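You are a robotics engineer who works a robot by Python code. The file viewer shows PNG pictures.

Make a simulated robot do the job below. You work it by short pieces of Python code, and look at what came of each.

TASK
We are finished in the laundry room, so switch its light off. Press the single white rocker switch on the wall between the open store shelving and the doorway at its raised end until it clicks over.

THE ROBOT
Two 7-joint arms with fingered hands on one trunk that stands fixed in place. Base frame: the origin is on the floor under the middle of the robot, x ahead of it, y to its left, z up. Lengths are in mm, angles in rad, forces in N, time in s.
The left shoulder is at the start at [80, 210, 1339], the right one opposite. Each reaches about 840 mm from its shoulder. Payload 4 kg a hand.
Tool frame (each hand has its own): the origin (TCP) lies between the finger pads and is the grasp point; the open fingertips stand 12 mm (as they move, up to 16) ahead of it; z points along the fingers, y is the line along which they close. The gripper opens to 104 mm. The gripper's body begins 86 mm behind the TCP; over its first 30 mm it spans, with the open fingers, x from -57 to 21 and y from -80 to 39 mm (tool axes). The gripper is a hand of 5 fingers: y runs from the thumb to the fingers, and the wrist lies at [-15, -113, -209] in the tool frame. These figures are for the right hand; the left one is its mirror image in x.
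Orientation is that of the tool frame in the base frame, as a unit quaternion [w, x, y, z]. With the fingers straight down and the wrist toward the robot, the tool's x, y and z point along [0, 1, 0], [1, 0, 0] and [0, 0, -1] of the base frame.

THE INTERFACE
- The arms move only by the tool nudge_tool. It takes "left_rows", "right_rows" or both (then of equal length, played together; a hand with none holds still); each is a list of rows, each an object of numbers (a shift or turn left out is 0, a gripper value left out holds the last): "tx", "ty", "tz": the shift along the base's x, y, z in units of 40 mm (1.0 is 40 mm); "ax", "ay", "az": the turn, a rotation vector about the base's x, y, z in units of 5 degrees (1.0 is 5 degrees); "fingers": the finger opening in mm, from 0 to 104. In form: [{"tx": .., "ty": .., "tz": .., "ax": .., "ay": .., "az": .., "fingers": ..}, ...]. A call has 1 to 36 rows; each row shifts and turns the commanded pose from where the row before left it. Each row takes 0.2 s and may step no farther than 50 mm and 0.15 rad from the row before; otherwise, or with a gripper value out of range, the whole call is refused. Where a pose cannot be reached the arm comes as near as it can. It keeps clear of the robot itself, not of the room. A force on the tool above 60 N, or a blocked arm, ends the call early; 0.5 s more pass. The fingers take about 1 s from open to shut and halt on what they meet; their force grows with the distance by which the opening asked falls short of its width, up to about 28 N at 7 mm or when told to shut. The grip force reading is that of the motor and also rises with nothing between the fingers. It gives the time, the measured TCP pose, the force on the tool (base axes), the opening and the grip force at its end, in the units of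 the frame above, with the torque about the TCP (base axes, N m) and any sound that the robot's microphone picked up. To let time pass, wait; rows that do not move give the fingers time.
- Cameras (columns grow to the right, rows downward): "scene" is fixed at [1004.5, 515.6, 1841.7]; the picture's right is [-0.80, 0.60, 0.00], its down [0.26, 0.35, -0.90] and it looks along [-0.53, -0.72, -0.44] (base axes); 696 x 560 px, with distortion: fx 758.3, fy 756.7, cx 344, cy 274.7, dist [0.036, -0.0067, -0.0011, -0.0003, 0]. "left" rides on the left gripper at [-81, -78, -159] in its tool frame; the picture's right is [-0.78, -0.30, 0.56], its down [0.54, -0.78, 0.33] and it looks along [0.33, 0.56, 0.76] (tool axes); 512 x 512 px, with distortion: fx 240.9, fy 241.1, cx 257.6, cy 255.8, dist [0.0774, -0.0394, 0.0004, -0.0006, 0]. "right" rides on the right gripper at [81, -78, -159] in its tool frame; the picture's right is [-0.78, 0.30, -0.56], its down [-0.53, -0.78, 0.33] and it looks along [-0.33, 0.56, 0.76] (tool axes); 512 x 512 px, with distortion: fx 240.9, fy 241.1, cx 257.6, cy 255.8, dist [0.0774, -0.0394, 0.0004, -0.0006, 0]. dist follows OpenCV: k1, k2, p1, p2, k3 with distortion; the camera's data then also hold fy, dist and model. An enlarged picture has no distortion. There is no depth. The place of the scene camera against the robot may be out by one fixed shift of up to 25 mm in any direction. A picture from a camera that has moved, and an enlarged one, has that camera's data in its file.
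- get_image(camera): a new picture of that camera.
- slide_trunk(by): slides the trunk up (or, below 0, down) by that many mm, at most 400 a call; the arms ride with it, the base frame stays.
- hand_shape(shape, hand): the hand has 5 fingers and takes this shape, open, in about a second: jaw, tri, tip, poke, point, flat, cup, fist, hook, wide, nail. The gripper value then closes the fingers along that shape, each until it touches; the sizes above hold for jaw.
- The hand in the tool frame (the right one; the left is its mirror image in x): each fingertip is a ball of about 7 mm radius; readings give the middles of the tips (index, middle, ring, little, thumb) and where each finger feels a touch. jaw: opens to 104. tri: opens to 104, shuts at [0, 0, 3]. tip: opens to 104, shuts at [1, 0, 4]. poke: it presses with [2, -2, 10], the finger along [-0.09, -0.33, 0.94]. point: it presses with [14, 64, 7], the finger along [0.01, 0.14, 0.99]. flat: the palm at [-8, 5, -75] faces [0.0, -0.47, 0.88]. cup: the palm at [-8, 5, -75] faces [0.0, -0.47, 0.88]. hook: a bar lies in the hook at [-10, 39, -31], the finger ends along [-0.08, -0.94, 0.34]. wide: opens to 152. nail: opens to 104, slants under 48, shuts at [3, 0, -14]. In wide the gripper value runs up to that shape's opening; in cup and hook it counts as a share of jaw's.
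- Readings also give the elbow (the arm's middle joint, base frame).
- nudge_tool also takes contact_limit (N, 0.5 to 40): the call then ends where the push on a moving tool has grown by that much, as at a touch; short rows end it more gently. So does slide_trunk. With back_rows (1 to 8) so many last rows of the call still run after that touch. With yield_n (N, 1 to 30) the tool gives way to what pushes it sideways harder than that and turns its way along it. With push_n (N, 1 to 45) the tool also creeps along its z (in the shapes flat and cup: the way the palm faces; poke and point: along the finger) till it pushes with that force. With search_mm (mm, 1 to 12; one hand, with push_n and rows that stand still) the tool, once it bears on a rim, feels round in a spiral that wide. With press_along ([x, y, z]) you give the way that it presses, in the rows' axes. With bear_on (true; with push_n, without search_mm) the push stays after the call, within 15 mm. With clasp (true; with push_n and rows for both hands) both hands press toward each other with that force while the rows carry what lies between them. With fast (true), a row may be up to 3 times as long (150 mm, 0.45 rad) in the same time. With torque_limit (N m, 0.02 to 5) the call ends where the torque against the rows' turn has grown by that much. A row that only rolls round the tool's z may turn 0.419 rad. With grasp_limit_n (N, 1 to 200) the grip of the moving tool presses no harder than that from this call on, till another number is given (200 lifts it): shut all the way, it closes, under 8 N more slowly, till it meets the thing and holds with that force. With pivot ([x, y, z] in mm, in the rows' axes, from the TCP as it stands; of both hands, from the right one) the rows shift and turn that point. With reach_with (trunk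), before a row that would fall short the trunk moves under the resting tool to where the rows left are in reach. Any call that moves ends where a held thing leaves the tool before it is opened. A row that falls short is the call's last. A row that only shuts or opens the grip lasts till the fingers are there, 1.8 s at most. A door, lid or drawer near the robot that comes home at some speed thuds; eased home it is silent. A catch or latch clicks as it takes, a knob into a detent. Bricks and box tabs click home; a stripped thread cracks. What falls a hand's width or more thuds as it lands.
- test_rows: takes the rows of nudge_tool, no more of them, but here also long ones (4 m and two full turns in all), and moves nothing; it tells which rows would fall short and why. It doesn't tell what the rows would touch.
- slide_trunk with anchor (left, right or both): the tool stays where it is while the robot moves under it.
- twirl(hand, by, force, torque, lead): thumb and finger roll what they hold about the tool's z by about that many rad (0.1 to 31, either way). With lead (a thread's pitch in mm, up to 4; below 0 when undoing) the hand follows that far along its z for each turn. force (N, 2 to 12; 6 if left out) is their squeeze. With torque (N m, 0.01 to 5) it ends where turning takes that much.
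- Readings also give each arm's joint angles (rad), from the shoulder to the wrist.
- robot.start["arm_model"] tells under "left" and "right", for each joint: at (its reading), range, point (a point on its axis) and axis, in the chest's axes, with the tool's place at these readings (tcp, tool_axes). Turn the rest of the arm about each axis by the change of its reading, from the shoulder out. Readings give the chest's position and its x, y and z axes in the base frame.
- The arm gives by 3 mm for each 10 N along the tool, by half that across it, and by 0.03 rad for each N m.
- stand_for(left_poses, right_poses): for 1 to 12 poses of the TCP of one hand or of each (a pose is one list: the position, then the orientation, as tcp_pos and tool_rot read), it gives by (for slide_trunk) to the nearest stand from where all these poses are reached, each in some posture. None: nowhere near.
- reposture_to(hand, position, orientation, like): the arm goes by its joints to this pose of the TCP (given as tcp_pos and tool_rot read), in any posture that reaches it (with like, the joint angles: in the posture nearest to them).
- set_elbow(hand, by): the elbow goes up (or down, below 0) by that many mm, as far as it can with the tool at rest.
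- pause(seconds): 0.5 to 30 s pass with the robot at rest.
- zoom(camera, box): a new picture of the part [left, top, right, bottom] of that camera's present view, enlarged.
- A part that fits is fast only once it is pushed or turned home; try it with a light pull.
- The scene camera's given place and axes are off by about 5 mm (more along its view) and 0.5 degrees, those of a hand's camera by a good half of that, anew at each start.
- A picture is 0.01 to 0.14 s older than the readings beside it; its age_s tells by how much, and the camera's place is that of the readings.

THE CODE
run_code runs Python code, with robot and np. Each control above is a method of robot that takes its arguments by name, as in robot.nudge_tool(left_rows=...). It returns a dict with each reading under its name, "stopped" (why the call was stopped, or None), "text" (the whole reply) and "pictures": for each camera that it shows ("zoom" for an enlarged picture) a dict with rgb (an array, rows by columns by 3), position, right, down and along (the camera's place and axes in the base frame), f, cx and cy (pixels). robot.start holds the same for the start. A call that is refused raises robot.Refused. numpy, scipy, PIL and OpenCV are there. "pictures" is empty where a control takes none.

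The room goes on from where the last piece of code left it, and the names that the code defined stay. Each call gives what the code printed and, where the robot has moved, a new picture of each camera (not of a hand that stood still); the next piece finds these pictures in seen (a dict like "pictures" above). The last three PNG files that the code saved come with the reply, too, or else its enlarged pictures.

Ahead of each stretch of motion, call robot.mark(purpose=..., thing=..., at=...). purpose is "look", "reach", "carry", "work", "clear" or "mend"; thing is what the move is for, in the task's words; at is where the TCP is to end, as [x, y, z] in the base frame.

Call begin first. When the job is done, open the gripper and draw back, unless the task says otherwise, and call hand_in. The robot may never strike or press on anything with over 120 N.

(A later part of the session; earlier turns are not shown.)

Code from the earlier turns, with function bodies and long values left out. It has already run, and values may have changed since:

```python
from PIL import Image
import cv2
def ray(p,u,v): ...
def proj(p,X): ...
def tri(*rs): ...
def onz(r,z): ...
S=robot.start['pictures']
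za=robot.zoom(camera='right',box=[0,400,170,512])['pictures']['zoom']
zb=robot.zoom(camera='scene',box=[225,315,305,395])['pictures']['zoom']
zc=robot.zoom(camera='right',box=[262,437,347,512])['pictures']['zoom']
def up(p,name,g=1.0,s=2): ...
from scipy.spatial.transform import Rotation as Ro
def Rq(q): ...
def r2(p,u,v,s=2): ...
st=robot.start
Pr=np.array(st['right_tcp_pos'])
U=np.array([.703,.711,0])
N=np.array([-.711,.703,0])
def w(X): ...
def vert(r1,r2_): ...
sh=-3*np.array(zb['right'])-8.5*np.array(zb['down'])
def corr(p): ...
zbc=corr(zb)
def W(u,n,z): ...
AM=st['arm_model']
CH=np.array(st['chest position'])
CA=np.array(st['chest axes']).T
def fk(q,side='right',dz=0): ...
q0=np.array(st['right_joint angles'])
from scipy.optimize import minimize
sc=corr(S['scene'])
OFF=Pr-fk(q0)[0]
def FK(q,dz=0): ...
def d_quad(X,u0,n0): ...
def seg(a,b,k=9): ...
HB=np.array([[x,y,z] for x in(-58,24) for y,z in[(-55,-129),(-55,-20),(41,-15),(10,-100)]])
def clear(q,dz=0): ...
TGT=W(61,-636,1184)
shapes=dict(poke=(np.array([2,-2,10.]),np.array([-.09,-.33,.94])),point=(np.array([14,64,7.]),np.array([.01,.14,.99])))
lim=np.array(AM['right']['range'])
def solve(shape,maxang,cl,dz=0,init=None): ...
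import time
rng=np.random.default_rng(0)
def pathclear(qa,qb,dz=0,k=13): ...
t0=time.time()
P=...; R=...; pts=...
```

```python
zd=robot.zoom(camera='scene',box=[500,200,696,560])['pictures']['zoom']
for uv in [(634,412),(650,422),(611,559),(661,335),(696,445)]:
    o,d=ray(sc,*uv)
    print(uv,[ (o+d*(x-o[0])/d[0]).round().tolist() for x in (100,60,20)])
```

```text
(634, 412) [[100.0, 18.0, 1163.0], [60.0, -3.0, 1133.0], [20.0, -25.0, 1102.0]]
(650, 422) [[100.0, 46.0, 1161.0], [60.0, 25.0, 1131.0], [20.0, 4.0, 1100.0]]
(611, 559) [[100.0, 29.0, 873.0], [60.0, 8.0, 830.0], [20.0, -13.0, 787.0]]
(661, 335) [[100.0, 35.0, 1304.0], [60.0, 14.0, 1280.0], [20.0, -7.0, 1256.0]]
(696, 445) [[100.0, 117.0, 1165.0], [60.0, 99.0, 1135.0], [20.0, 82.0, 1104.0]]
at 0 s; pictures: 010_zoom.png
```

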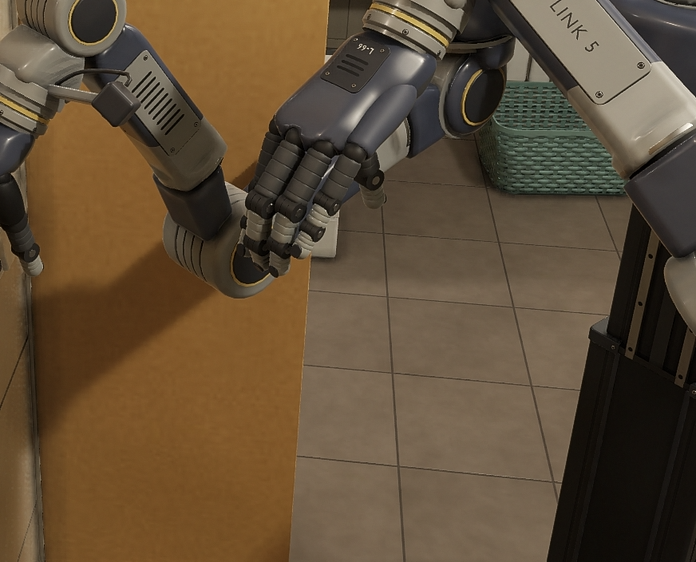

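```python
HB=np.array([[14,64,7],[22,70,0],[27,60,-60],[27,-20,-20],[27,-52,-110],[-58,-52,-129],[-58,41,-15],[-10,41,-12],[-58,-10,-15],[-58,41,-80],[10,-30,-15]],float)
LP=np.array(st['left_tcp_pos']);LR=Rq(st['left_tool_rot'])
LH=np.vstack([LP+np.array(st['left_fingertips'])@LR.T,LP+LR@np.array([-81,-78,-159]),LP+LR@np.array([15,-30,-100])])
def clear(q,dz=0):
    P,R,pts,axs=FK(q,dz)
    up_=seg(pts[1],pts[3],13);fo=seg(pts[3],pts[5],13);ha=seg(pts[5],P+R@np.array([-15,-30,-90]),6)
    hb=P+HB@R.T;cam=(P+R@np.array([81,-78,-159]))[None]
    def sh_(X): return d_quad(X,-50,-320).min()
    def wl(X): return d_quad(X,208,-645).min()
    def body(X): return (np.hypot(np.maximum(X[:,0]-20,0),np.maximum(np.abs(X[:,1])-90,0))).min()
    allp=np.vstack([fo,ha,cam])
    return dict(up=sh_(up_)-50,el=sh_(pts[3][None])-62,fo=sh_(fo)-48,ha=sh_(ha)-50,hb=sh_(hb),cam=min(sh_(cam),wl(cam))-30,wall=wl(hb),hw=wl(ha)-50,body=body(np.vstack([fo,up_[8:]]))-55,
       left=np.linalg.norm(allp[:,None]-LH[None],axis=2).min()-70,z=P[2])
tp,fd=shapes['point'];fd=fd/np.linalg.norm(fd)
def ik(P,R,qi):
    q=qi.copy()
    for _ in range(60):
        p,r,pts,axs=FK(q)
        e=np.r_[(P-p)/300,Ro.from_matrix(R@r.T).as_rotvec()]
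        J=np.vstack([np.cross(axs,p-pts).T/300,axs.T])
        q=q+np.linalg.pinv(J)@e*.7
    return q
for ang,cl in [(22,60),(27,60),(27,72),(30,65)]:
    r=solve('point',ang,cl,0,np.array([-0.51,0.26,0.35,1.76,-1.49,-1.44,1.93]))
    q=r.x;P,R,pts,_=FK(q)
    print(ang,cl,r.success,round(r.fun,2),q.round(2),'f',w(R@fd*100),'y',w(R[:,1]*100),'el',pts[3].round(),'wr',pts[5].round(),{k:round(float(v)) for k,v in clear(q).items()})
    for so in (45,60):
        qp=ik(P+so*N,R,q)
        print('   ',so,qp.round(2),FK(qp)[2][3].round(),pathclear(q0,qp,k=25))
```

```text
22 60 False 8.08 [-0.53  0.24  0.37  1.75 -1.53 -1.42  1.87] f [ -8.7 -90.6 -41.5] y [-75.5 -33.9  56.1] el [ 122. -177. 1042.] wr [ 388. -142. 1178.] {'up': 59, 'el': 47, 'fo': 44, 'ha': 112, 'hb': 81, 'cam': 145, 'wall': 9, 'hw': 85, 'body': 77, 'left': 164, 'z': 1145}
    45 [-0.63  0.16  0.32  1.83 -1.55 -1.57  1.87] [ 100. -188. 1039.] {'up': 4, 'el': 44, 'fo': 48, 'ha': 112, 'hb': 81, 'cam': 146, 'wall': -2, 'hw': 32, 'body': 71, 'left': 51, 'z': 1097}
    60 [-0.66  0.14  0.3   1.85 -1.57 -1.62  1.87] [  95. -191. 1039.] {'up': 4, 'el': 46, 'fo': 51, 'ha': 112, 'hb': 81, 'cam': 155, 'wall': 11, 'hw': 33, 'body': 71, 'left': 48, 'z': 1095}
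27 60 False 7.76 [-0.51  0.26  0.35  1.85 -1.38 -1.44  1.89] f [  3.2 -89.  -45.5] y [-83.8 -38.5  38.6] el [ 128. -175. 1044.] wr [ 377. -148. 1210.] {'up': 57, 'el': 45, 'fo': 44, 'ha': 110, 'hb': 79, 'cam': 147, 'wall': 8, 'hw': 87, 'body': 79, 'left': 155, 'z': 1155}
    45 [-0.61  0.19  0.3   1.93 -1.42 -1.58  1.91] [ 107. -184. 1040.] {'up': 4, 'el': 44, 'fo': 49, 'ha': 110, 'hb': 79, 'cam': 145, 'wall': 2, 'hw': 33, 'body': 73, 'left': 49, 'z': 1113}
    60 [-0.64  0.17  0.28  1.95 -1.44 -1.63  1.92] [ 101. -188. 1039.] {'up': 4, 'el': 45, 'fo': 51, 'ha': 110, 'hb': 79, 'cam': 155, 'wall': 14, 'hw': 34, 'body': 72, 'left': 46, 'z': 1111}
27 72 False 7.67 [-0.51  0.25  0.34  1.77 -1.49 -1.44  1.8 ] f [ -8.6 -88.8 -45.1] y [-75.  -36.5  55.1] el [ 126. -177. 1043.] wr [ 386. -142. 1189.] {'up': 57, 'el': 45, 'fo': 44, 'ha': 112, 'hb': 80, 'cam': 144, 'wall': 9, 'hw': 87, 'body': 79, 'left': 160, 'z': 1147}
    45 [-0.6   0.18  0.28  1.85 -1.52 -1.59  1.81] [ 104. -187. 1040.] {'up': 3, 'el': 43, 'fo': 49, 'ha': 112, 'hb': 80, 'cam': 147, 'wall': -2, 'hw': 32, 'body': 73, 'left': 50, 'z': 1103}
    60 [-0.64  0.16  0.26  1.87 -1.54 -1.64  1.81] [  99. -190. 1039.] {'up': 4, 'el': 44, 'fo': 51, 'ha': 112, 'hb': 80, 'cam': 155, 'wall': 11, 'hw': 33, 'body': 72, 'left': 47, 'z': 1101}
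30 65 False 7.46 [-0.45  0.53  0.34  1.82 -1.24 -1.65  2.09] f [ 10.1 -86.6 -48.9] y [-97.  -22.3  -9.1] el [ 199. -146. 1070.] wr [ 408. -151. 1287.] {'up': 48, 'el': 53, 'fo': 67, 'ha': 129, 'hb': 100, 'cam': 118, 'wall': 10, 'hw': 77, 'body': 105, 'left': 109, 'z': 1186}
    45 [-0.54  0.47  0.3   1.91 -1.3  -1.77  2.11] [ 178. -145. 1062.] {'up': 3, 'el': 55, 'fo': 69, 'ha': 129, 'hb': 100, 'cam': 115, 'wall': 2, 'hw': 32, 'body': 92, 'left': 56, 'z': 1167}
    60 [-0.58  0.45  0.28  1.94 -1.32 -1.8   2.12] [ 171. -144. 1060.] {'up': 3, 'el': 56, 'fo': 70, 'ha': 129, 'hb': 100, 'cam': 127, 'wall': 12, 'hw': 33, 'body': 88, 'left': 52, 'z': 1166}
at 0 s; pictures: none, as the robot has not moved
```

```python
def cost_solve(so_max,ang,wallc,cl,init):
    def tipw(q):
        P,R,*_=FK(q);X=P+R@tp-TGT;return np.array([X@U,X@N,X[2]]),R
    def ineq(q):
        X,R=tipw(q);c=clear(q)
        cs=[clear(q0+s*(q-q0)) for s in np.linspace(.1,.9,9)]
        qc=q
        return np.r_[(so_max-X[1])/100,(X[1]-40)/100,(R@fd)@(-N)-np.cos(np.radians(ang)),(20-abs(X[0]))/100,(30-abs(X[2]))/100,
            [(k['wall']-wallc)/100 for k in cs],[(k['el']-cl)/100 for k in cs+[c]],[(k['fo']-cl)/100 for k in cs+[c]],(c['body']-50)/100,(c['hb']-50)/100]
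    def f(q):
        X,R=tipw(q);return ((q-q0)**2).sum()+(X[0]/20)**2*.3+(X[2]/20)**2*.3+X[1]/100
    return minimize(f,init,constraints=[dict(type='ineq',fun=ineq)],bounds=[(a+.25,b-.25) for a,b in lim],method='SLSQP',options=dict(maxiter=150)),tipw
res={}
for so,ang,wc,cl in [(90,25,30,55),(100,25,40,55),(90,28,35,60),(75,28,30,55)]:
    r,tipw=cost_solve(so,ang,wc,cl,np.array([-0.64,0.3,0.3,1.95,-1.4,-1.65,1.9]))
    q=r.x;P,R,pts,_=FK(q);res[(so,ang,wc,cl)]=q
    print(so,ang,wc,cl,r.success,round(r.fun,2),q.round(2),'tip',tipw(q)[0].round(),'f',w(R@fd*100),'y',w(R[:,1]*100),'el',pts[3].round(),'wr',pts[5].round())
    print('    path',pathclear(q0,q,k=25))
    qc=ik(TGT-R@tp,R,q);print('    contact',qc.round(2),FK(qc)[2][3].round(),{k:round(float(v)) for k,v in clear(qc).items()})
```

```text
90 25 30 55 True 9.53 [-0.84  0.13  0.47  1.89 -1.56 -1.55  1.81] tip [11. 58.  9.] f [ -4.3 -90.6 -42. ] y [-70.4 -39.5  59.1] el [  86. -189. 1038.] wr [ 335. -102. 1183.]
    path {'up': 5, 'el': 60, 'fo': 55, 'ha': 113, 'hb': 83, 'cam': 157, 'wall': 26, 'hw': 36, 'body': 63, 'left': 40, 'z': 1088}
    contact [-0.71  0.18  0.56  1.81 -1.51 -1.33  1.82] [ 101. -178. 1040.] {'up': 65, 'el': 61, 'fo': 44, 'ha': 102, 'hb': 72, 'cam': 155, 'wall': 9, 'hw': 89, 'body': 65, 'left': 172, 'z': 1141}
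100 25 40 55 True 9.72 [-0.84  0.07  0.36  1.88 -1.65 -1.66  1.72] tip [11. 85.  8.] f [-13.3 -90.6 -40.1] y [-60.2 -37.7  70.4] el [  75. -205. 1038.] wr [ 319.  -82. 1164.]
    path {'up': 5, 'el': 55, 'fo': 55, 'ha': 111, 'hb': 80, 'cam': 158, 'wall': 41, 'hw': 36, 'body': 67, 'left': 36, 'z': 1078}
    contact [-0.66  0.16  0.51  1.77 -1.59 -1.34  1.75] [  97. -185. 1039.] {'up': 65, 'el': 59, 'fo': 39, 'ha': 100, 'hb': 69, 'cam': 152, 'wall': 9, 'hw': 88, 'body': 67, 'left': 186, 'z': 1136}
90 28 35 60 True 9.18 [-0.82  0.17  0.43  1.91 -1.55 -1.61  1.76] tip [10. 66.  9.] f [ -5.9 -88.3 -46.6] y [-72.7 -40.3  55.6] el [  96. -181. 1039.] wr [ 336.  -93. 1198.]
    path {'up': 5, 'el': 60, 'fo': 60, 'ha': 116, 'hb': 85, 'cam': 157, 'wall': 31, 'hw': 36, 'body': 63, 'left': 38, 'z': 1098}
    contact [-0.67  0.23  0.53  1.82 -1.48 -1.38  1.76] [ 114. -170. 1042.] {'up': 65, 'el': 58, 'fo': 49, 'ha': 106, 'hb': 75, 'cam': 149, 'wall': 9, 'hw': 89, 'body': 69, 'left': 164, 'z': 1144}
75 28 30 55 True 8.99 [-0.8   0.14  0.42  1.91 -1.54 -1.57  1.7 ] tip [11. 60.  9.] f [ -7.1 -88.3 -46.4] y [-66.7 -42.6  61.1] el [  89. -189. 1038.] wr [ 333. -101. 1191.]
    path {'up': 4, 'el': 57, 'fo': 55, 'ha': 111, 'hb': 82, 'cam': 157, 'wall': 26, 'hw': 35, 'body': 65, 'left': 39, 'z': 1094}
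    contact [-0.67  0.19  0.52  1.83 -1.48 -1.36  1.71] [ 104. -179. 1040.] {'up': 65, 'el': 58, 'fo': 43, 'ha': 101, 'hb': 71, 'cam': 153, 'wall': 9, 'hw': 90, 'body': 67, 'left': 170, 'z': 1141}
at 0 s; pictures: none, as the robot has not moved
```

```python
def cost_solve(so_max,ang,wallc,cl,init):
    def tipw(q):
        P,R,*_=FK(q);X=P+R@tp-TGT;return np.array([X@U,X@N,X[2]]),R
    def ineq(q):
        X,R=tipw(q);c=clear(q)
        cs=[clear(q0+s*(q-q0)) for s in np.linspace(.1,.92,14)]
        return np.r_[(so_max-X[1])/100,(X[1]-40)/100,(R@fd)@(-N)-np.cos(np.radians(ang)),(20-abs(X[0]))/100,(30-abs(X[2]))/100,
            [(k['wall']-wallc)/100 for k in cs],[(k['el']-cl+8)/100 for k in cs+[c]],[(k['fo']-cl)/100 for k in cs+[c]],[(k['z']-c['z']+33)/100 for k in cs],[(k['left']-35)/100 for k in cs],(c['body']-50)/100,(c['hb']-50)/100]
    def f(q):
        X,R=tipw(q);return ((q-q0)**2).sum()+(X[0]/20)**2*.3+(X[2]/20)**2*.3+X[1]/100
    return minimize(f,init,constraints=[dict(type='ineq',fun=ineq)],bounds=[(a+.22,b-.22) for a,b in lim],method='SLSQP',options=dict(maxiter=150)),tipw
res={}
for so,ang,wc,cl in [(90,25,32,68),(90,28,35,70),(80,22,32,70),(90,30,38,75)]:
    r,tipw=cost_solve(so,ang,wc,cl,np.array([-0.7,0.45,0.4,1.95,-1.35,-1.7,2.1]))
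    q=r.x;P,R,pts,_=FK(q);res[(so,ang,wc,cl)]=q
    print(so,ang,wc,cl,r.success,round(r.fun,2),q.round(2),'tip',tipw(q)[0].round(),'f',w(R@fd*100),'y',w(R[:,1]*100),'el',pts[3].round(),'wr',pts[5].round(),'P',P.round())
    print('    path',pathclear(q0,q,k=25))
    qc=ik(TGT-R@tp,R,q);print('    contact',qc.round(2),FK(qc)[2][3].round(),{k:round(float(v)) for k,v in clear(qc).items()})
```

```text
90 25 32 68 True 9.98 [-0.69  0.37  0.3   1.95 -1.42 -1.79  2.2 ] tip [ 4. 82.  9.] f [  9.1 -90.6 -41.3] y [-97.1 -23.6  -3.5] el [ 145. -148. 1052.] wr [ 347.  -85. 1265.] P [ 462. -282. 1186.]
    path {'up': 4, 'el': 60, 'fo': 74, 'ha': 132, 'hb': 104, 'cam': 151, 'wall': 29, 'hw': 35, 'body': 75, 'left': 45, 'z': 1153}
    contact [-0.51  0.45  0.39  1.81 -1.3  -1.55  2.19] [ 175. -148. 1060.] {'up': 54, 'el': 52, 'fo': 65, 'ha': 128, 'hb': 100, 'cam': 130, 'wall': 9, 'hw': 79, 'body': 91, 'left': 125, 'z': 1177}
90 28 35 70 True 9.57 [-0.72  0.36  0.33  1.95 -1.44 -1.79  2.08] tip [ 5. 83.  9.] f [  7.2 -88.3 -46.4] y [-96.  -27.2   6.5] el [ 142. -147. 1051.] wr [ 346.  -84. 1262.] P [ 459. -281. 1180.]
    path {'up': 4, 'el': 62, 'fo': 75, 'ha': 130, 'hb': 106, 'cam': 157, 'wall': 33, 'hw': 35, 'body': 73, 'left': 41, 'z': 1147}
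    contact [-0.54  0.44  0.42  1.81 -1.32 -1.55  2.07] [ 172. -146. 1059.] {'up': 56, 'el': 54, 'fo': 66, 'ha': 126, 'hb': 102, 'cam': 128, 'wall': 9, 'hw': 80, 'body': 89, 'left': 127, 'z': 1171}
80 22 32 70 True 10.59 [-0.71  0.37  0.33  1.98 -1.37 -1.76  2.35] tip [ 2. 80.  7.] f [ 13.6 -92.7 -34.9] y [-95.5 -21.5 -20.2] el [ 145. -146. 1052.] wr [ 342.  -93. 1273.] P [ 465. -285. 1193.]
    path {'up': 4, 'el': 62, 'fo': 75, 'ha': 130, 'hb': 97, 'cam': 144, 'wall': 30, 'hw': 35, 'body': 74, 'left': 46, 'z': 1160}
    contact [-0.53  0.46  0.42  1.84 -1.25 -1.54  2.32] [ 177. -144. 1062.] {'up': 55, 'el': 55, 'fo': 68, 'ha': 127, 'hb': 95, 'cam': 134, 'wall': 9, 'hw': 78, 'body': 91, 'left': 122, 'z': 1186}
90 30 38 75 True 9.39 [-0.76  0.37  0.37  1.95 -1.45 -1.78  2.  ] tip [ 5. 83.  9.] f [  6.2 -86.6 -49.6] y [-95.  -29.3  11.1] el [ 140. -143. 1052.] wr [ 345.  -84. 1264.] P [ 456. -280. 1178.]
    path {'up': 4, 'el': 67, 'fo': 80, 'ha': 129, 'hb': 103, 'cam': 157, 'wall': 38, 'hw': 35, 'body': 70, 'left': 38, 'z': 1145}
    contact [-0.57  0.45  0.47  1.81 -1.33 -1.54  1.99] [ 171. -141. 1060.] {'up': 58, 'el': 59, 'fo': 71, 'ha': 124, 'hb': 98, 'cam': 126, 'wall': 9, 'hw': 81, 'body': 87, 'left': 127, 'z': 1169}
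at 0 s; pictures: none, as the robot has not moved
```

```python
qpre=res[(90,28,35,70)]
Ppre,Rpre,_,_=FK(qpre)
x,y,z,ww=Ro.from_matrix(Rpre).as_quat();quat=[float(ww),float(x),float(y),float(z)]
Pc=TGT-Rpre@tp
chk=robot.stand_for(right_poses=[Ppre.tolist()+quat,Pc.tolist()+quat]);print(chk['text'])
print(Ppre.round(1),Pc.round(1),np.round(quat,3))
def show(r):
    print(r['text'])
    if 'right_joint angles' in r:
        print({k:round(float(v)) for k,v in clear(np.array(r['right_joint angles']),r['chest position'][2]-CH[2]).items()})
        R=Rq(r['right_tool_rot']);P=np.array(r['right_tcp_pos']);print('press point (u,n,z)',w(P+R@tp),'index',w(P+R@np.array(r['right_fingertips'][0])))
if chk.get('by') is not None and abs(chk['by'])<1:
    robot.mark(purpose='reach',thing='white rocker switch',at=Ppre.round().tolist())
    r=robot.hand_shape(shape='point',hand='right');print(r['right_fingertips'],r['stopped'])
    r=robot.reposture_to(hand='right',position=Ppre.tolist(),orientation=quat,like=qpre.tolist());show(r)
else: print(chk)
```

```text
by: 0.0
[ 458.7 -280.6 1180.1] [ 514.3 -342.1 1171. ] [ 0.154  0.839 -0.199  0.483]
[[13.7, 66.8, -2.0], [-10.3, -7.8, -50.9], [-24.7, -10.2, -61.2], [-37.7, -10.9, -61.8], [18.2, 32.7, -26.2]] None
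t: 4.8
left_tcp_pos: [463.5, -9.4, 1399.9]
left_tool_rot: [0.0, 0.707, 0.707, 0.0]
left_contact_force: [-1.0, 0.4, 1.3]
left_torque: [-0.02, 0.02, -0.03]
left_gripper_width: 103.7
left_gripper_force: 0.1
left_shape: jaw
left_fingertips: [[-6.1, 58.3, 3.2], [11.3, 58.6, 4.5], [28.0, 60.7, 0.0], [43.6, 57.2, -19.2], [0.0, -59.1, 2.3]]
left_joint angles: [0.117, 1.974, -0.995, 1.414, 1.223, -2.012, 1.162]
left_elbow: [355.0, 259.0, 1447.8]
right_tcp_pos: [458.9, -279.1, 1179.8]
right_tool_rot: [0.152, 0.84, -0.198, 0.481]
right_contact_force: [-0.7, -0.4, -0.4]
right_torque: [0.04, -0.02, -0.03]
right_gripper_width: 96.0
right_gripper_force: 0.1
right_shape: point
right_fingertips: [[14.3, 61.6, -0.4], [-9.9, -6.3, -56.7], [-25.1, -10.5, -62.3], [-37.1, -10.4, -67.3], [18.3, 31.4, -27.0]]
right_joint angles: [-1.456, 0.991, 1.492, 1.943, -1.99, -1.037, 2.183]
right_elbow: [89.3, 42.3, 1175.5]
trunk travel left (down, up): [-714.0, 126.0]
chest position: [3.7, 0.9, 1340.2]
chest axes: [[1.0, 0.0, -0.0023], [0.0, 1.0, -0.0004], [0.0023, 0.0004, 1.0]]
{'up': 65, 'el': 256, 'fo': 177, 'ha': 130, 'hb': 106, 'cam': 200, 'wall': 90, 'hw': 161, 'body': 10, 'left': 94, 'z': 1179}
press point (u,n,z) [  66.9 -552.4 1192.7] index [  67.7 -545.6 1196.4]
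at 5 s; pictures: scene, right
```

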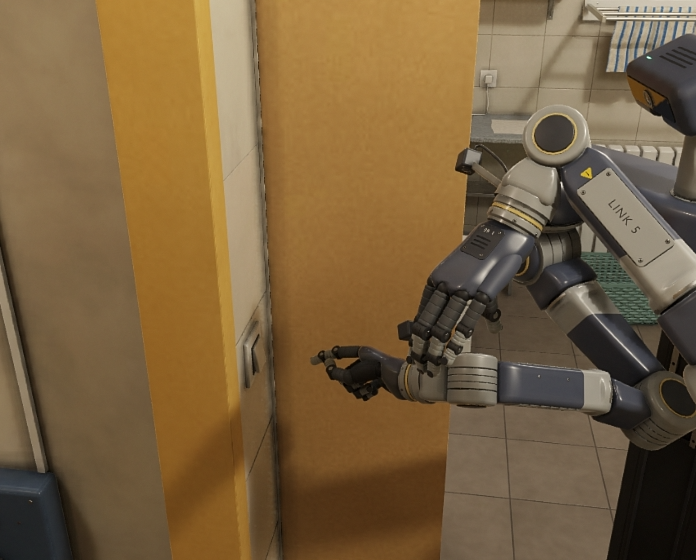

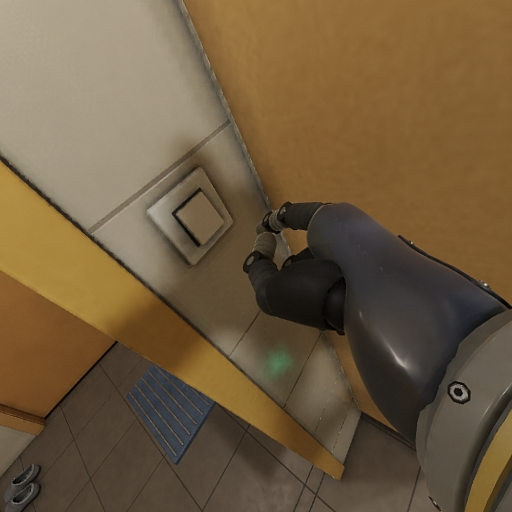

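```python
ze=robot.zoom(camera='right',box=[135,155,255,275])['pictures']['zoom']
zf=robot.zoom(camera='scene',box=[230,315,350,412])['pictures']['zoom']
up(ze,'ze.png',0.8);up(zf,'zf.png',0.8)
Rn=Rq(r['right_tool_rot']);Pn=np.array(r['right_tcp_pos'])
tipsn=Pn+np.array(r['right_fingertips'])@Rn.T
print(proj(corr(zf),tipsn)*2)
for n,p in dict(wb=(85.5,-642.3,1175),wt=(85.5,-642.3,1225),wb2=(35.5,-642.3,1175),wt2=(35.5,-642.3,1225),tgt=(61,-634,1184)).items():
    print(n,(proj(ze,W(*p))*2).round(),(proj(corr(zf),W(*p))*2).round())
```

```text
[[ 979.95491607  546.11078849]
 [1496.31853707  777.93468794]
 [1592.76979     854.08843996]
 [1667.97124953  895.63089001]
 [1160.08150131  567.70115686]]
wb [[543. 779.]] [[269. 693.]]
wt [[328. 494.]] [[250. 383.]]
wb2 [[762. 546.]] [[356. 500.]]
wt2 [[588. 257.]] [[339. 197.]]
tgt [[659. 619.]] [[367. 547.]]
at 5 s; pictures: ze.png, zf.png
```

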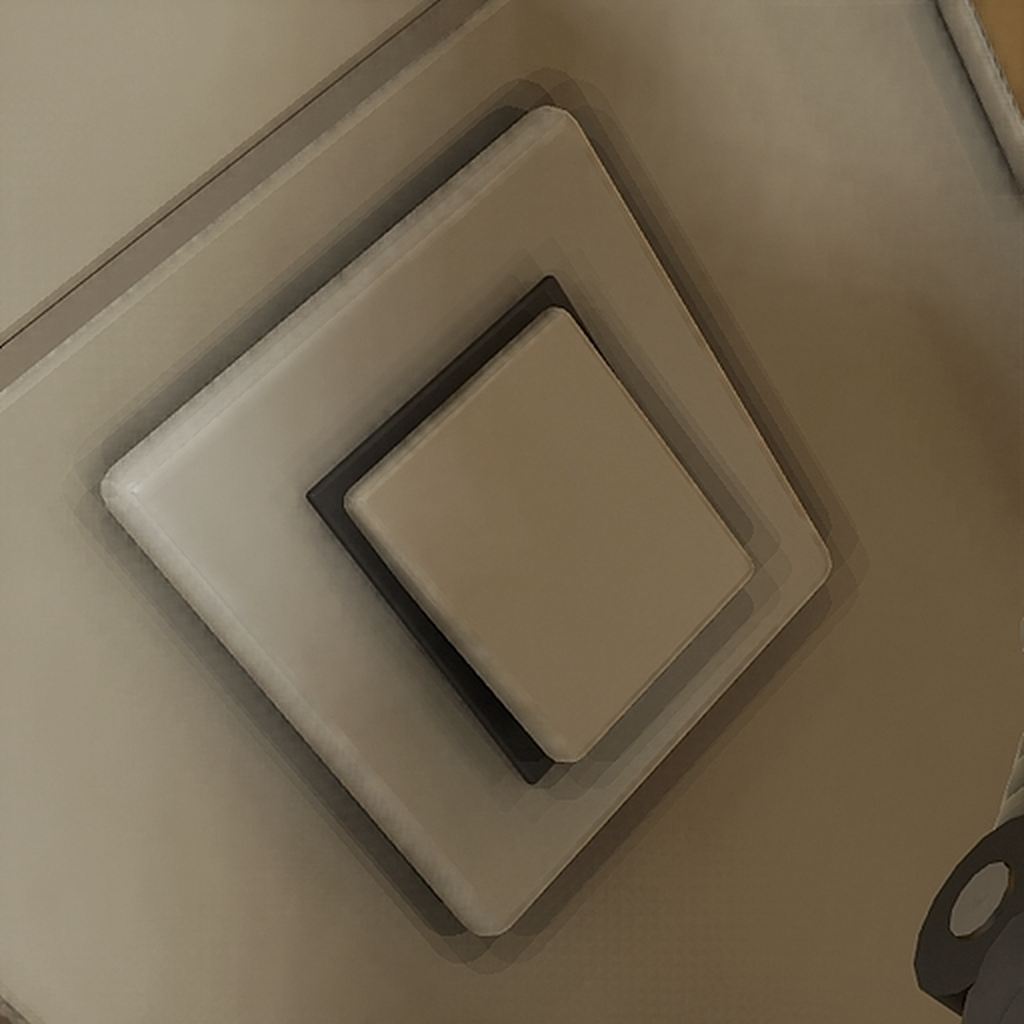

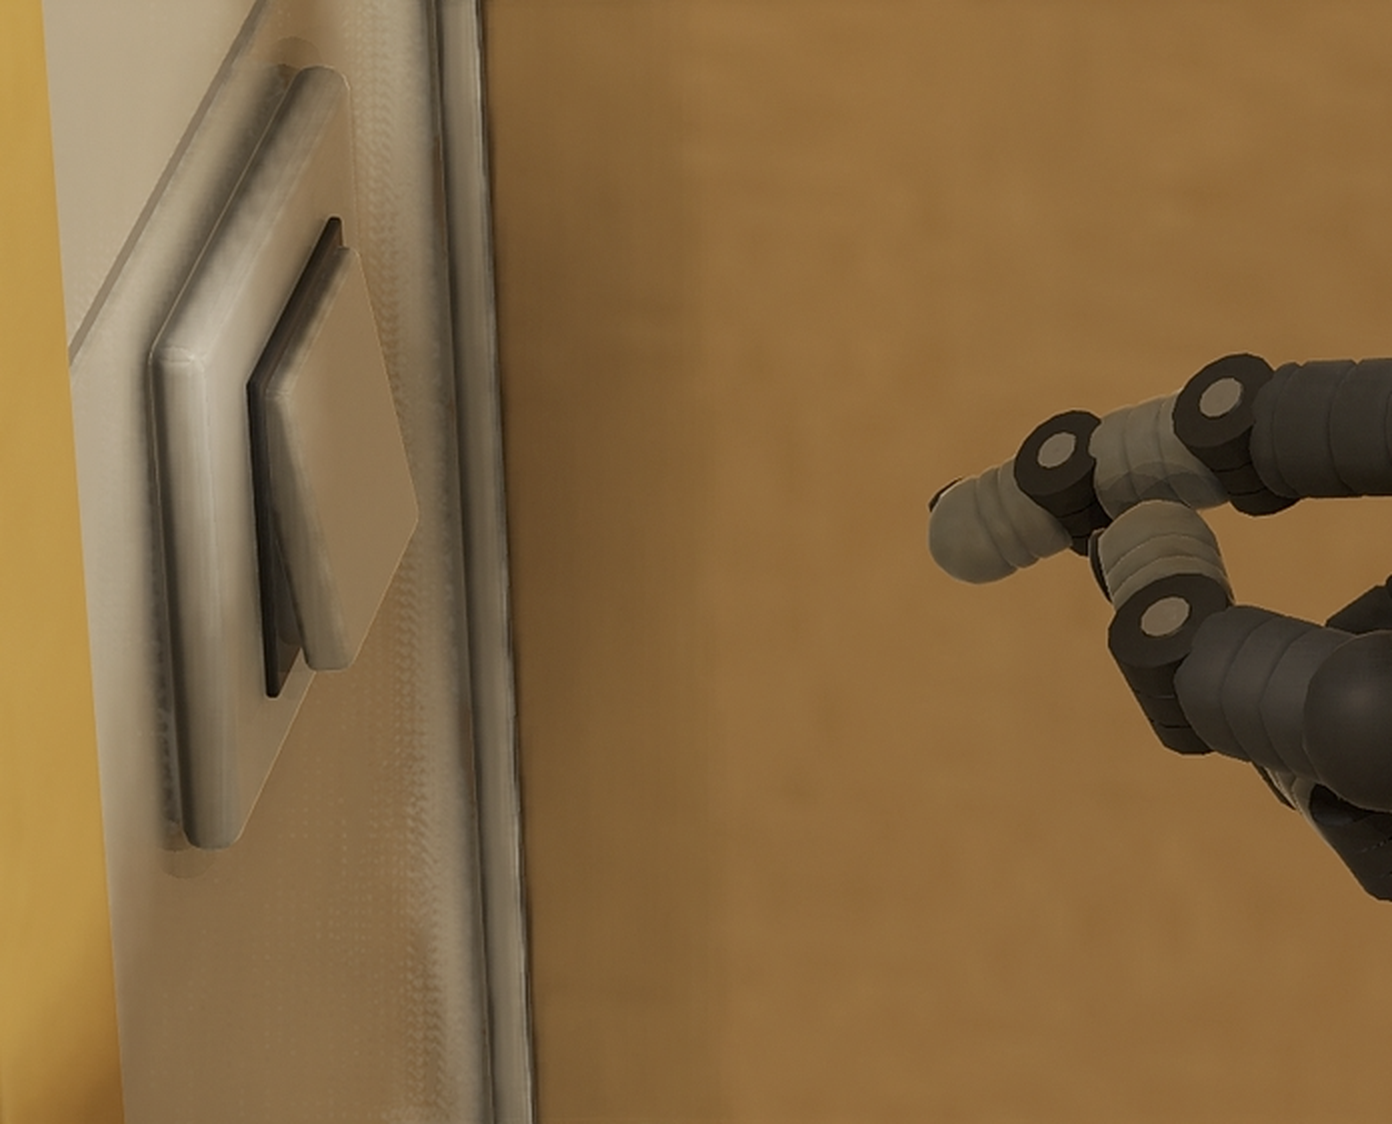

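```python
zfc=corr(zf)
print('tip res',proj(zfc,tipsn[0])*2,'obs (976,538)')
C={}
for n,a,b in [('well bd',(533,783),(273,696)),('well td',(307,496),(248,385)),('well ts',(551,276),(336,217)),
              ('r bd',(570,757),(345,664)),('r td',(358,499),(287,399)),('r ts',(562,314),(356,254)),('r bs',(751,569),(417,520))]:
    X,e=tri(r2(ze,*a),r2(zfc,*b));C[n]=X;print(n,w(X),e)
print('hand-cam only',w(tri(r2(ze,533,783),r2(zc,260,768))[0]),w(tri(r2(ze,307,496),r2(zc,657,1018))[0]))
bot=(C['r bd']+C['r bs'])/2;top=(C['r td']+C['r ts'])/2
nf=np.cross(C['r bd']-C['r bs'],top-bot);nf/=np.linalg.norm(nf);nf*=np.sign(nf@N)
press=bot+(top-bot)*0.2
print('press',w(press),'normal',w(nf*100),'tip centre now',w(tipsn[0]))
goal=press+7*nf
print('tip centre at touch',w(goal))
def rows_for(d,k): return [dict(tx=float(d[0]/k/40),ty=float(d[1]/k/40),tz=float(d[2]/k/40)) for _ in range(k)]
print(robot.test_rows(right_rows=rows_for(goal+10*N-tipsn[0],4)+rows_for(-22*N,4))['text'])
```

```text
tip res [[979.95491607 546.11078849]] obs (976,538)
well bd [  87.4 -641.2 1176.2] [0.1, 0.1]
well td [  88.  -641.8 1226.6] [0.2, 0.2]
well ts [  43.  -640.7 1226.8] [0.4, 0.4]
r bd [  84.9 -631.5 1180.7] [0.2, 0.2]
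r td [  85.  -637.3 1223.4] [0.7, 0.7]
r ts [  46.8 -637.1 1223.4] [0.5, 0.5]
r bs [  46.3 -630.6 1180.3] [0.6, 0.6]
hand-cam only [  86.9 -641.7 1176.3] [  87.9 -641.  1227.4]
press [  65.6 -632.3 1189.1] normal [ 1.9 98.9 14.2] tip centre now [  67.7 -545.6 1196.4]
tip centre at touch [  65.8 -625.4 1190.1]
every row is in reach
right fingertips at the last pose, as now bent (base frame): [[499.0, -403.0, 1190.0], [479.0, -313.0, 1192.0], [470.0, -305.0, 1181.0], [460.0, -301.0, 1173.0], [496.0, -365.0, 1205.0]]
at 5 s; pictures: scene
```

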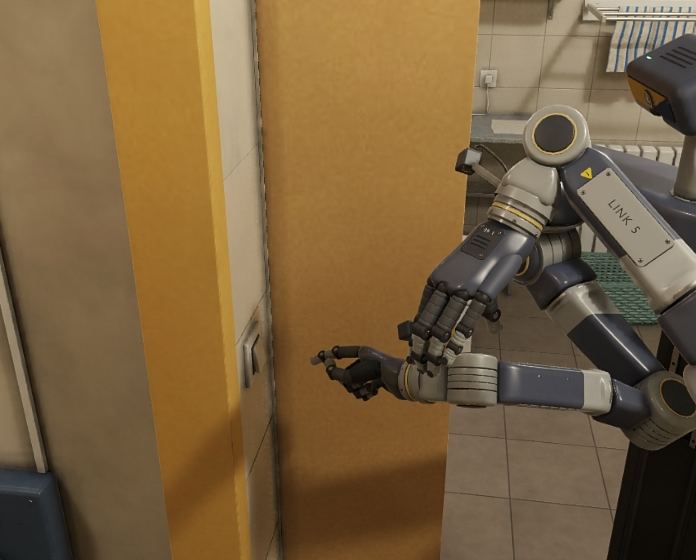

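```python
goal=W(65.7,-625.4,1189.0)
near=goal+10*N
d=near-tipsn[0]
robot.mark(purpose='reach',thing='white rocker switch',at=(Pn+d).round().tolist())
rows=[dict(tx=float(d[0]*s/40),ty=float(d[1]*s/40),tz=float(d[2]*s/40)) for s in (.2,.3,.27,.15,.08)]
r=robot.nudge_tool(right_rows=rows)
Rn=Rq(r['right_tool_rot']);Pn=np.array(r['right_tcp_pos']);tip=Pn+Rn@np.array(r['right_fingertips'][0])
print(r['stopped'],w(tip),r['right_elbow'],r['right_contact_force'])
if r['stopped'] is None and np.linalg.norm(tip-near)<4 and r['right_elbow'][1]>-140:
    robot.mark(purpose='work',thing='white rocker switch',at=(Pn-17*N).round().tolist())
    r=robot.nudge_tool(right_rows=rows_for(-22*N,11),contact_limit=8)
show(r)
```

```text
None [  63.2 -614.2 1188. ] [155.5, 32.7, 1174.4] [-0.5, 1.3, 0.4]
t: 9.2
left_tcp_pos: [463.0, -6.5, 1399.0]
left_tool_rot: [0.0, 0.707, 0.707, 0.0]
left_contact_force: [-0.7, 0.1, -0.7]
left_torque: [0.02, -0.05, -0.03]
left_gripper_width: 103.7
left_gripper_force: 0.1
left_shape: jaw
left_fingertips: [[-6.1, 58.3, 3.2], [11.3, 58.6, 4.5], [28.0, 60.7, 0.0], [43.6, 57.2, -19.2], [0.0, -59.1, 2.3]]
left_joint angles: [0.115, 1.977, -0.993, 1.407, 1.225, -2.014, 1.159]
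left_elbow: [357.5, 258.5, 1445.7]
right_tcp_pos: [513.3, -338.7, 1173.0]
right_tool_rot: [0.16, 0.837, -0.204, 0.481]
right_contact_force: [-3.2, 4.8, -0.4]
right_torque: [0.01, -0.03, -0.3]
right_gripper_width: 0.1
right_gripper_force: 0.0
right_shape: point
right_fingertips: [[14.3, 63.4, -0.9], [-9.9, -6.3, -56.7], [-25.1, -10.5, -62.3], [-37.1, -10.4, -67.3], [18.3, 31.4, -27.0]]
right_touch: [[17.6, 68.2, 5.4], -, -, -, -]
right_joint angles: [-1.133, 1.026, 1.456, 1.796, -1.925, -0.874, 2.117]
right_elbow: [171.2, 32.1, 1182.8]
right joints allow a turn about the tool's z of: [2.094, -6.283]
trunk travel left (down, up): [-714.0, 126.0]
chest position: [2.6, 1.9, 1339.0]
chest axes: [[1.0, 0.0, -0.0018], [0.0, 1.0, -0.0013], [0.0018, 0.0013, 1.0]]
heard: click
stopped in row 10 (right hand): the force on the tool changed by as much as was asked; the commanded pose now lies on the row's line, as far along as the tool got
{'up': 65, 'el': 229, 'fo': 172, 'ha': 128, 'hb': 103, 'cam': 127, 'wall': 10, 'hw': 80, 'body': 65, 'left': 120, 'z': 1173}
press point (u,n,z) [  62.3 -631.8 1186.4] index [  61.4 -625.  1190.4]
at 9 s; pictures: scene, right
```

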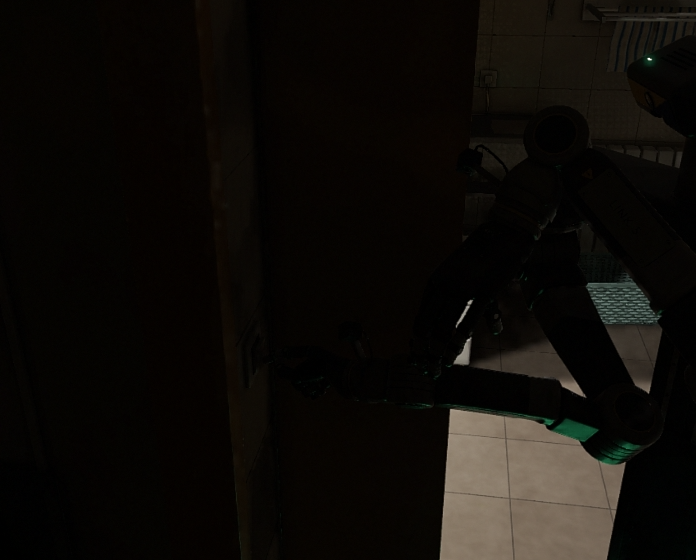

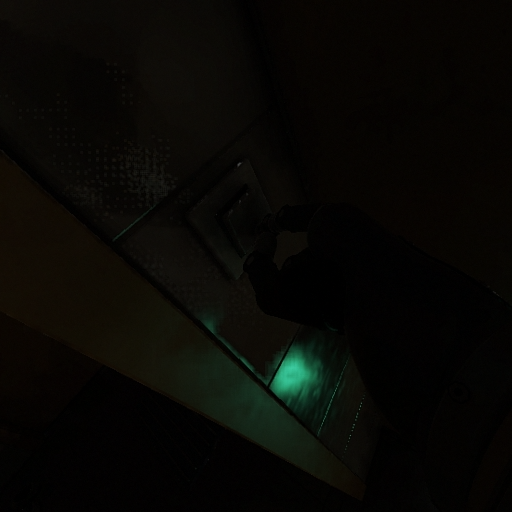

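```python
Pn=np.array(r['right_tcp_pos'])
d=105*N+10*U
rows=[dict(tx=float(d[0]*s/40),ty=float(d[1]*s/40),tz=0.0,fingers=104) for s in (.12,.24,.28,.24,.12)]
t=robot.test_rows(right_rows=rows);print(t['text'])
if 'every row is in reach' in t['text']:
    robot.mark(purpose='clear',thing='white rocker switch',at=(Pn+d).round().tolist())
    r=robot.nudge_tool(right_rows=rows);show(r)
    zg=robot.zoom(camera='scene',box=[230,315,350,412])['pictures']['zoom']
    a=cv2.GaussianBlur(zg['rgb'].astype(np.float32),(0,0),1.5);a=np.clip(a/np.percentile(a,99.5),0,1)**.7
    Image.fromarray((a*255).astype(np.uint8)).resize((1392,1124)).save('zg.png')
```

```text
every row is in reach
right fingertips at the last pose, as now bent (base frame): [[424.0, -317.0, 1189.0], [404.0, -226.0, 1191.0], [395.0, -218.0, 1180.0], [386.0, -214.0, 1172.0], [421.0, -278.0, 1204.0]]
t: 10.9
left_tcp_pos: [463.2, -9.9, 1399.2]
left_tool_rot: [0.0, 0.707, 0.707, 0.0]
left_contact_force: [0.0, -0.4, 0.2]
left_torque: [0.01, 0.0, 0.01]
left_gripper_width: 103.7
left_gripper_force: 0.0
left_shape: jaw
left_fingertips: [[-6.1, 58.3, 3.2], [11.3, 58.6, 4.5], [28.0, 60.7, 0.0], [43.6, 57.2, -19.2], [0.0, -59.1, 2.3]]
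left_joint angles: [0.117, 1.976, -0.993, 1.412, 1.225, -2.012, 1.161]
left_elbow: [356.9, 258.3, 1449.4]
right_tcp_pos: [446.7, -259.4, 1173.7]
right_tool_rot: [0.155, 0.839, -0.201, 0.481]
right_contact_force: [1.2, 0.4, 0.3]
right_torque: [0.0, 0.01, 0.0]
right_gripper_width: 0.1
right_gripper_force: 0.0
right_shape: point
right_fingertips: [[14.3, 63.4, -0.9], [-9.9, -6.3, -56.7], [-25.1, -10.5, -62.3], [-37.1, -10.4, -67.3], [18.3, 31.4, -27.0]]
right_joint angles: [-1.546, 0.976, 1.504, 1.937, -2.032, -1.107, 2.255]
right_elbow: [64.8, 36.1, 1168.6]
right joints allow a turn about the tool's z of: [1.92, -1.047]
trunk travel left (down, up): [-714.0, 126.0]
chest position: [2.8, 0.2, 1339.9]
chest axes: [[1.0, 0.0, -0.0024], [0.0, 1.0, -0.0004], [0.0024, 0.0004, 1.0]]
{'up': 65, 'el': 262, 'fo': 187, 'ha': 138, 'hb': 113, 'cam': 208, 'wall': 114, 'hw': 185, 'body': -9, 'left': 79, 'z': 1174}
press point (u,n,z) [  72.1 -529.4 1186.7] index [  71.1 -522.6 1190.8]
at 11 s; pictures: scene, right, zg.png
```

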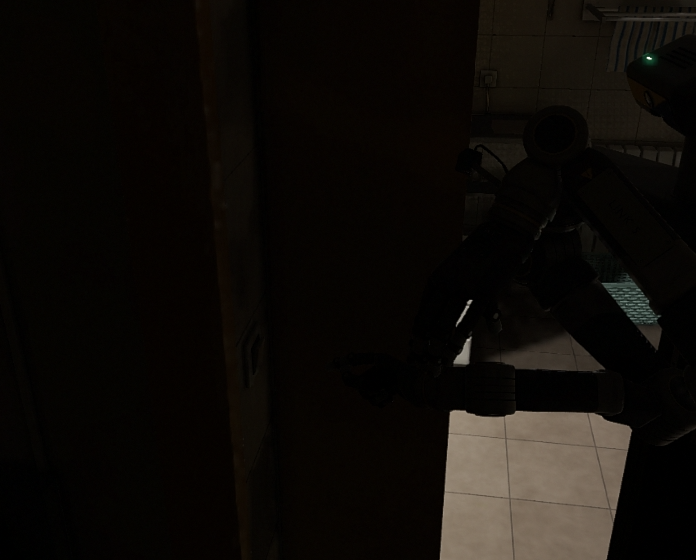

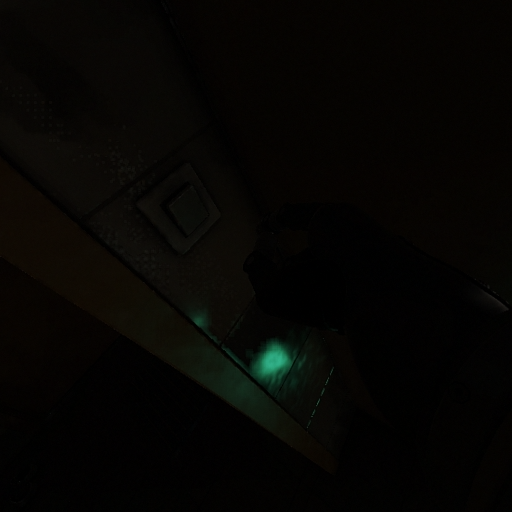

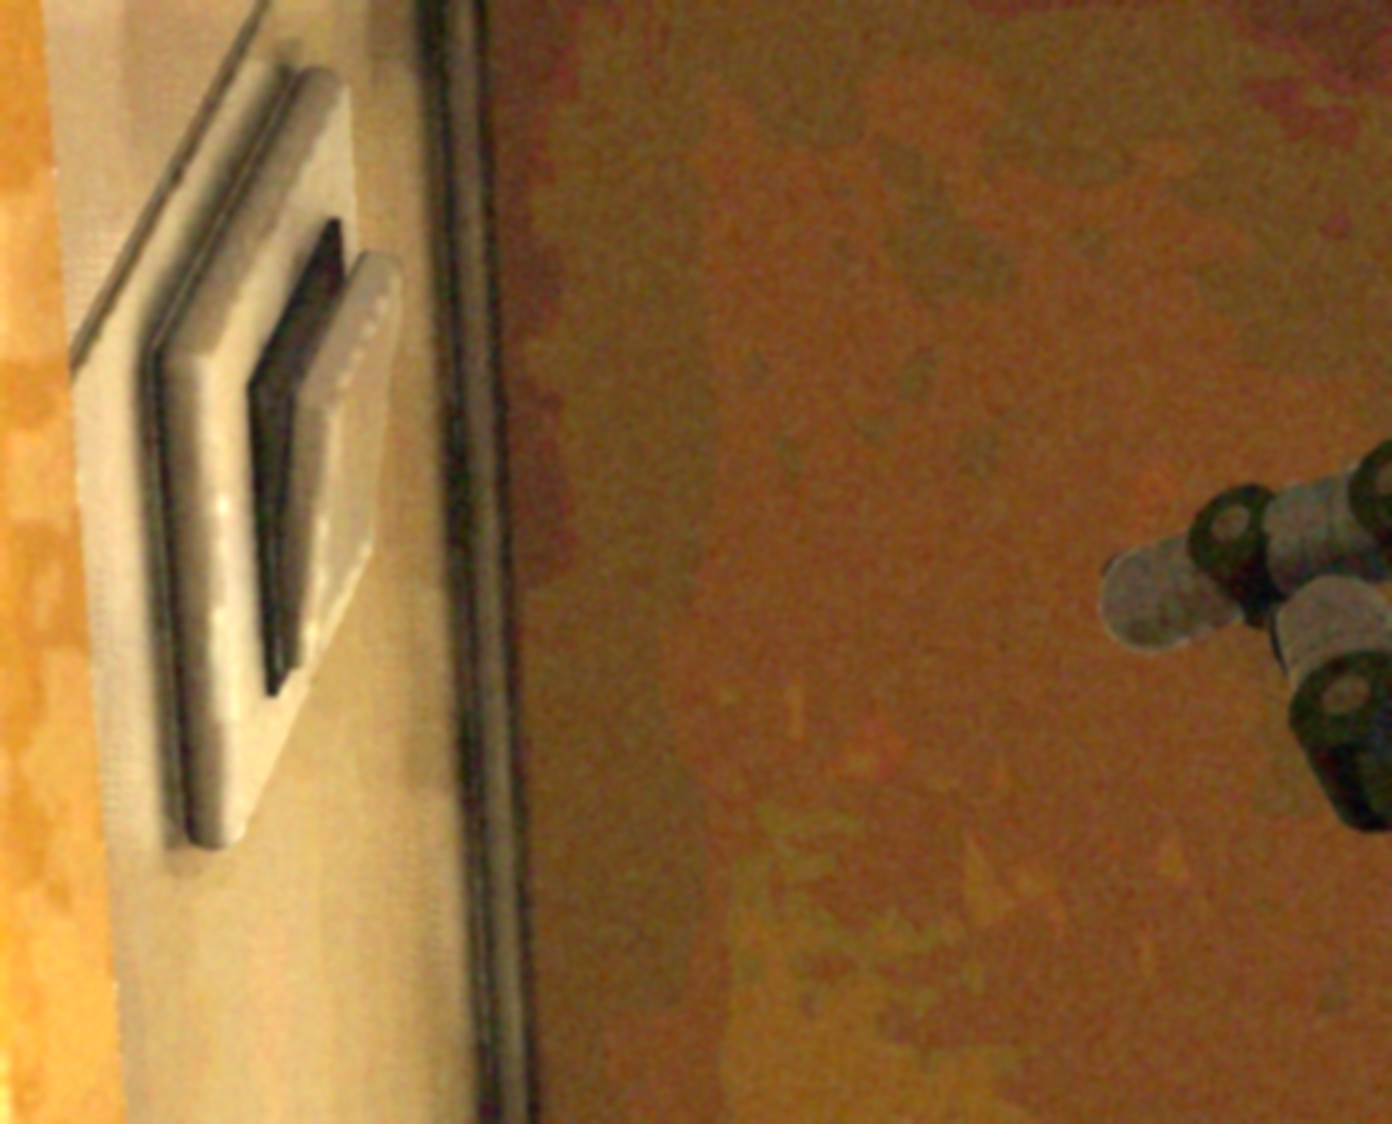

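```python
robot.mark(purpose='clear',thing='white rocker switch',at=r['right_tcp_pos'])
r=robot.hand_shape(shape='jaw',hand='right')
print(r['stopped'],r['right_gripper_width'],r['right_contact_force'],r.get('heard'),r.get('right_touch'))
Rn=Rq(r['right_tool_rot']);Pn=np.array(r['right_tcp_pos']);print([w(Pn+Rn@np.array(t)) for t in r['right_fingertips']])
```

```text
None 97.5 [0.3, 0.5, -0.1] None None
[array([  78.7, -520.4, 1180.7]), array([  75.3, -513.2, 1165.7]), array([  73.7, -500.5, 1152.2]), array([  73.5, -479.7, 1146.1]), array([ 184.3, -488.1, 1169.4])]
at 12 s; pictures: scene, right
```

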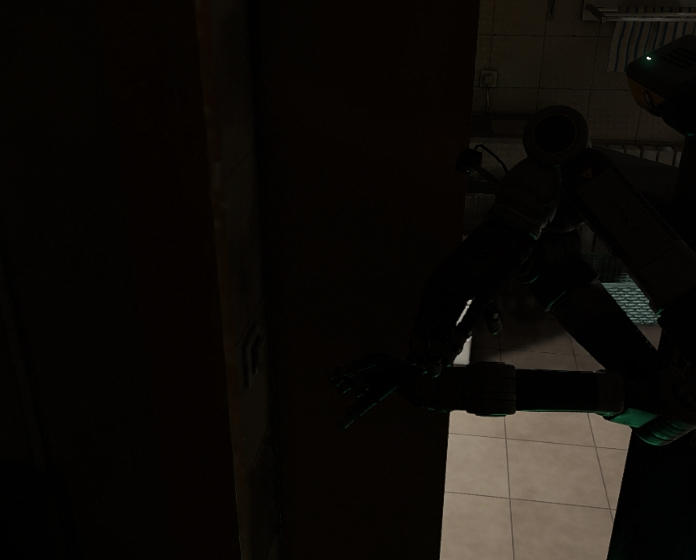

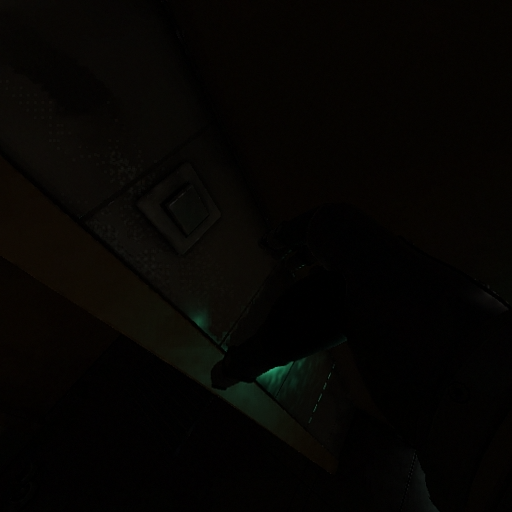

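Request:
hand_in()

```text
Handed in.
```

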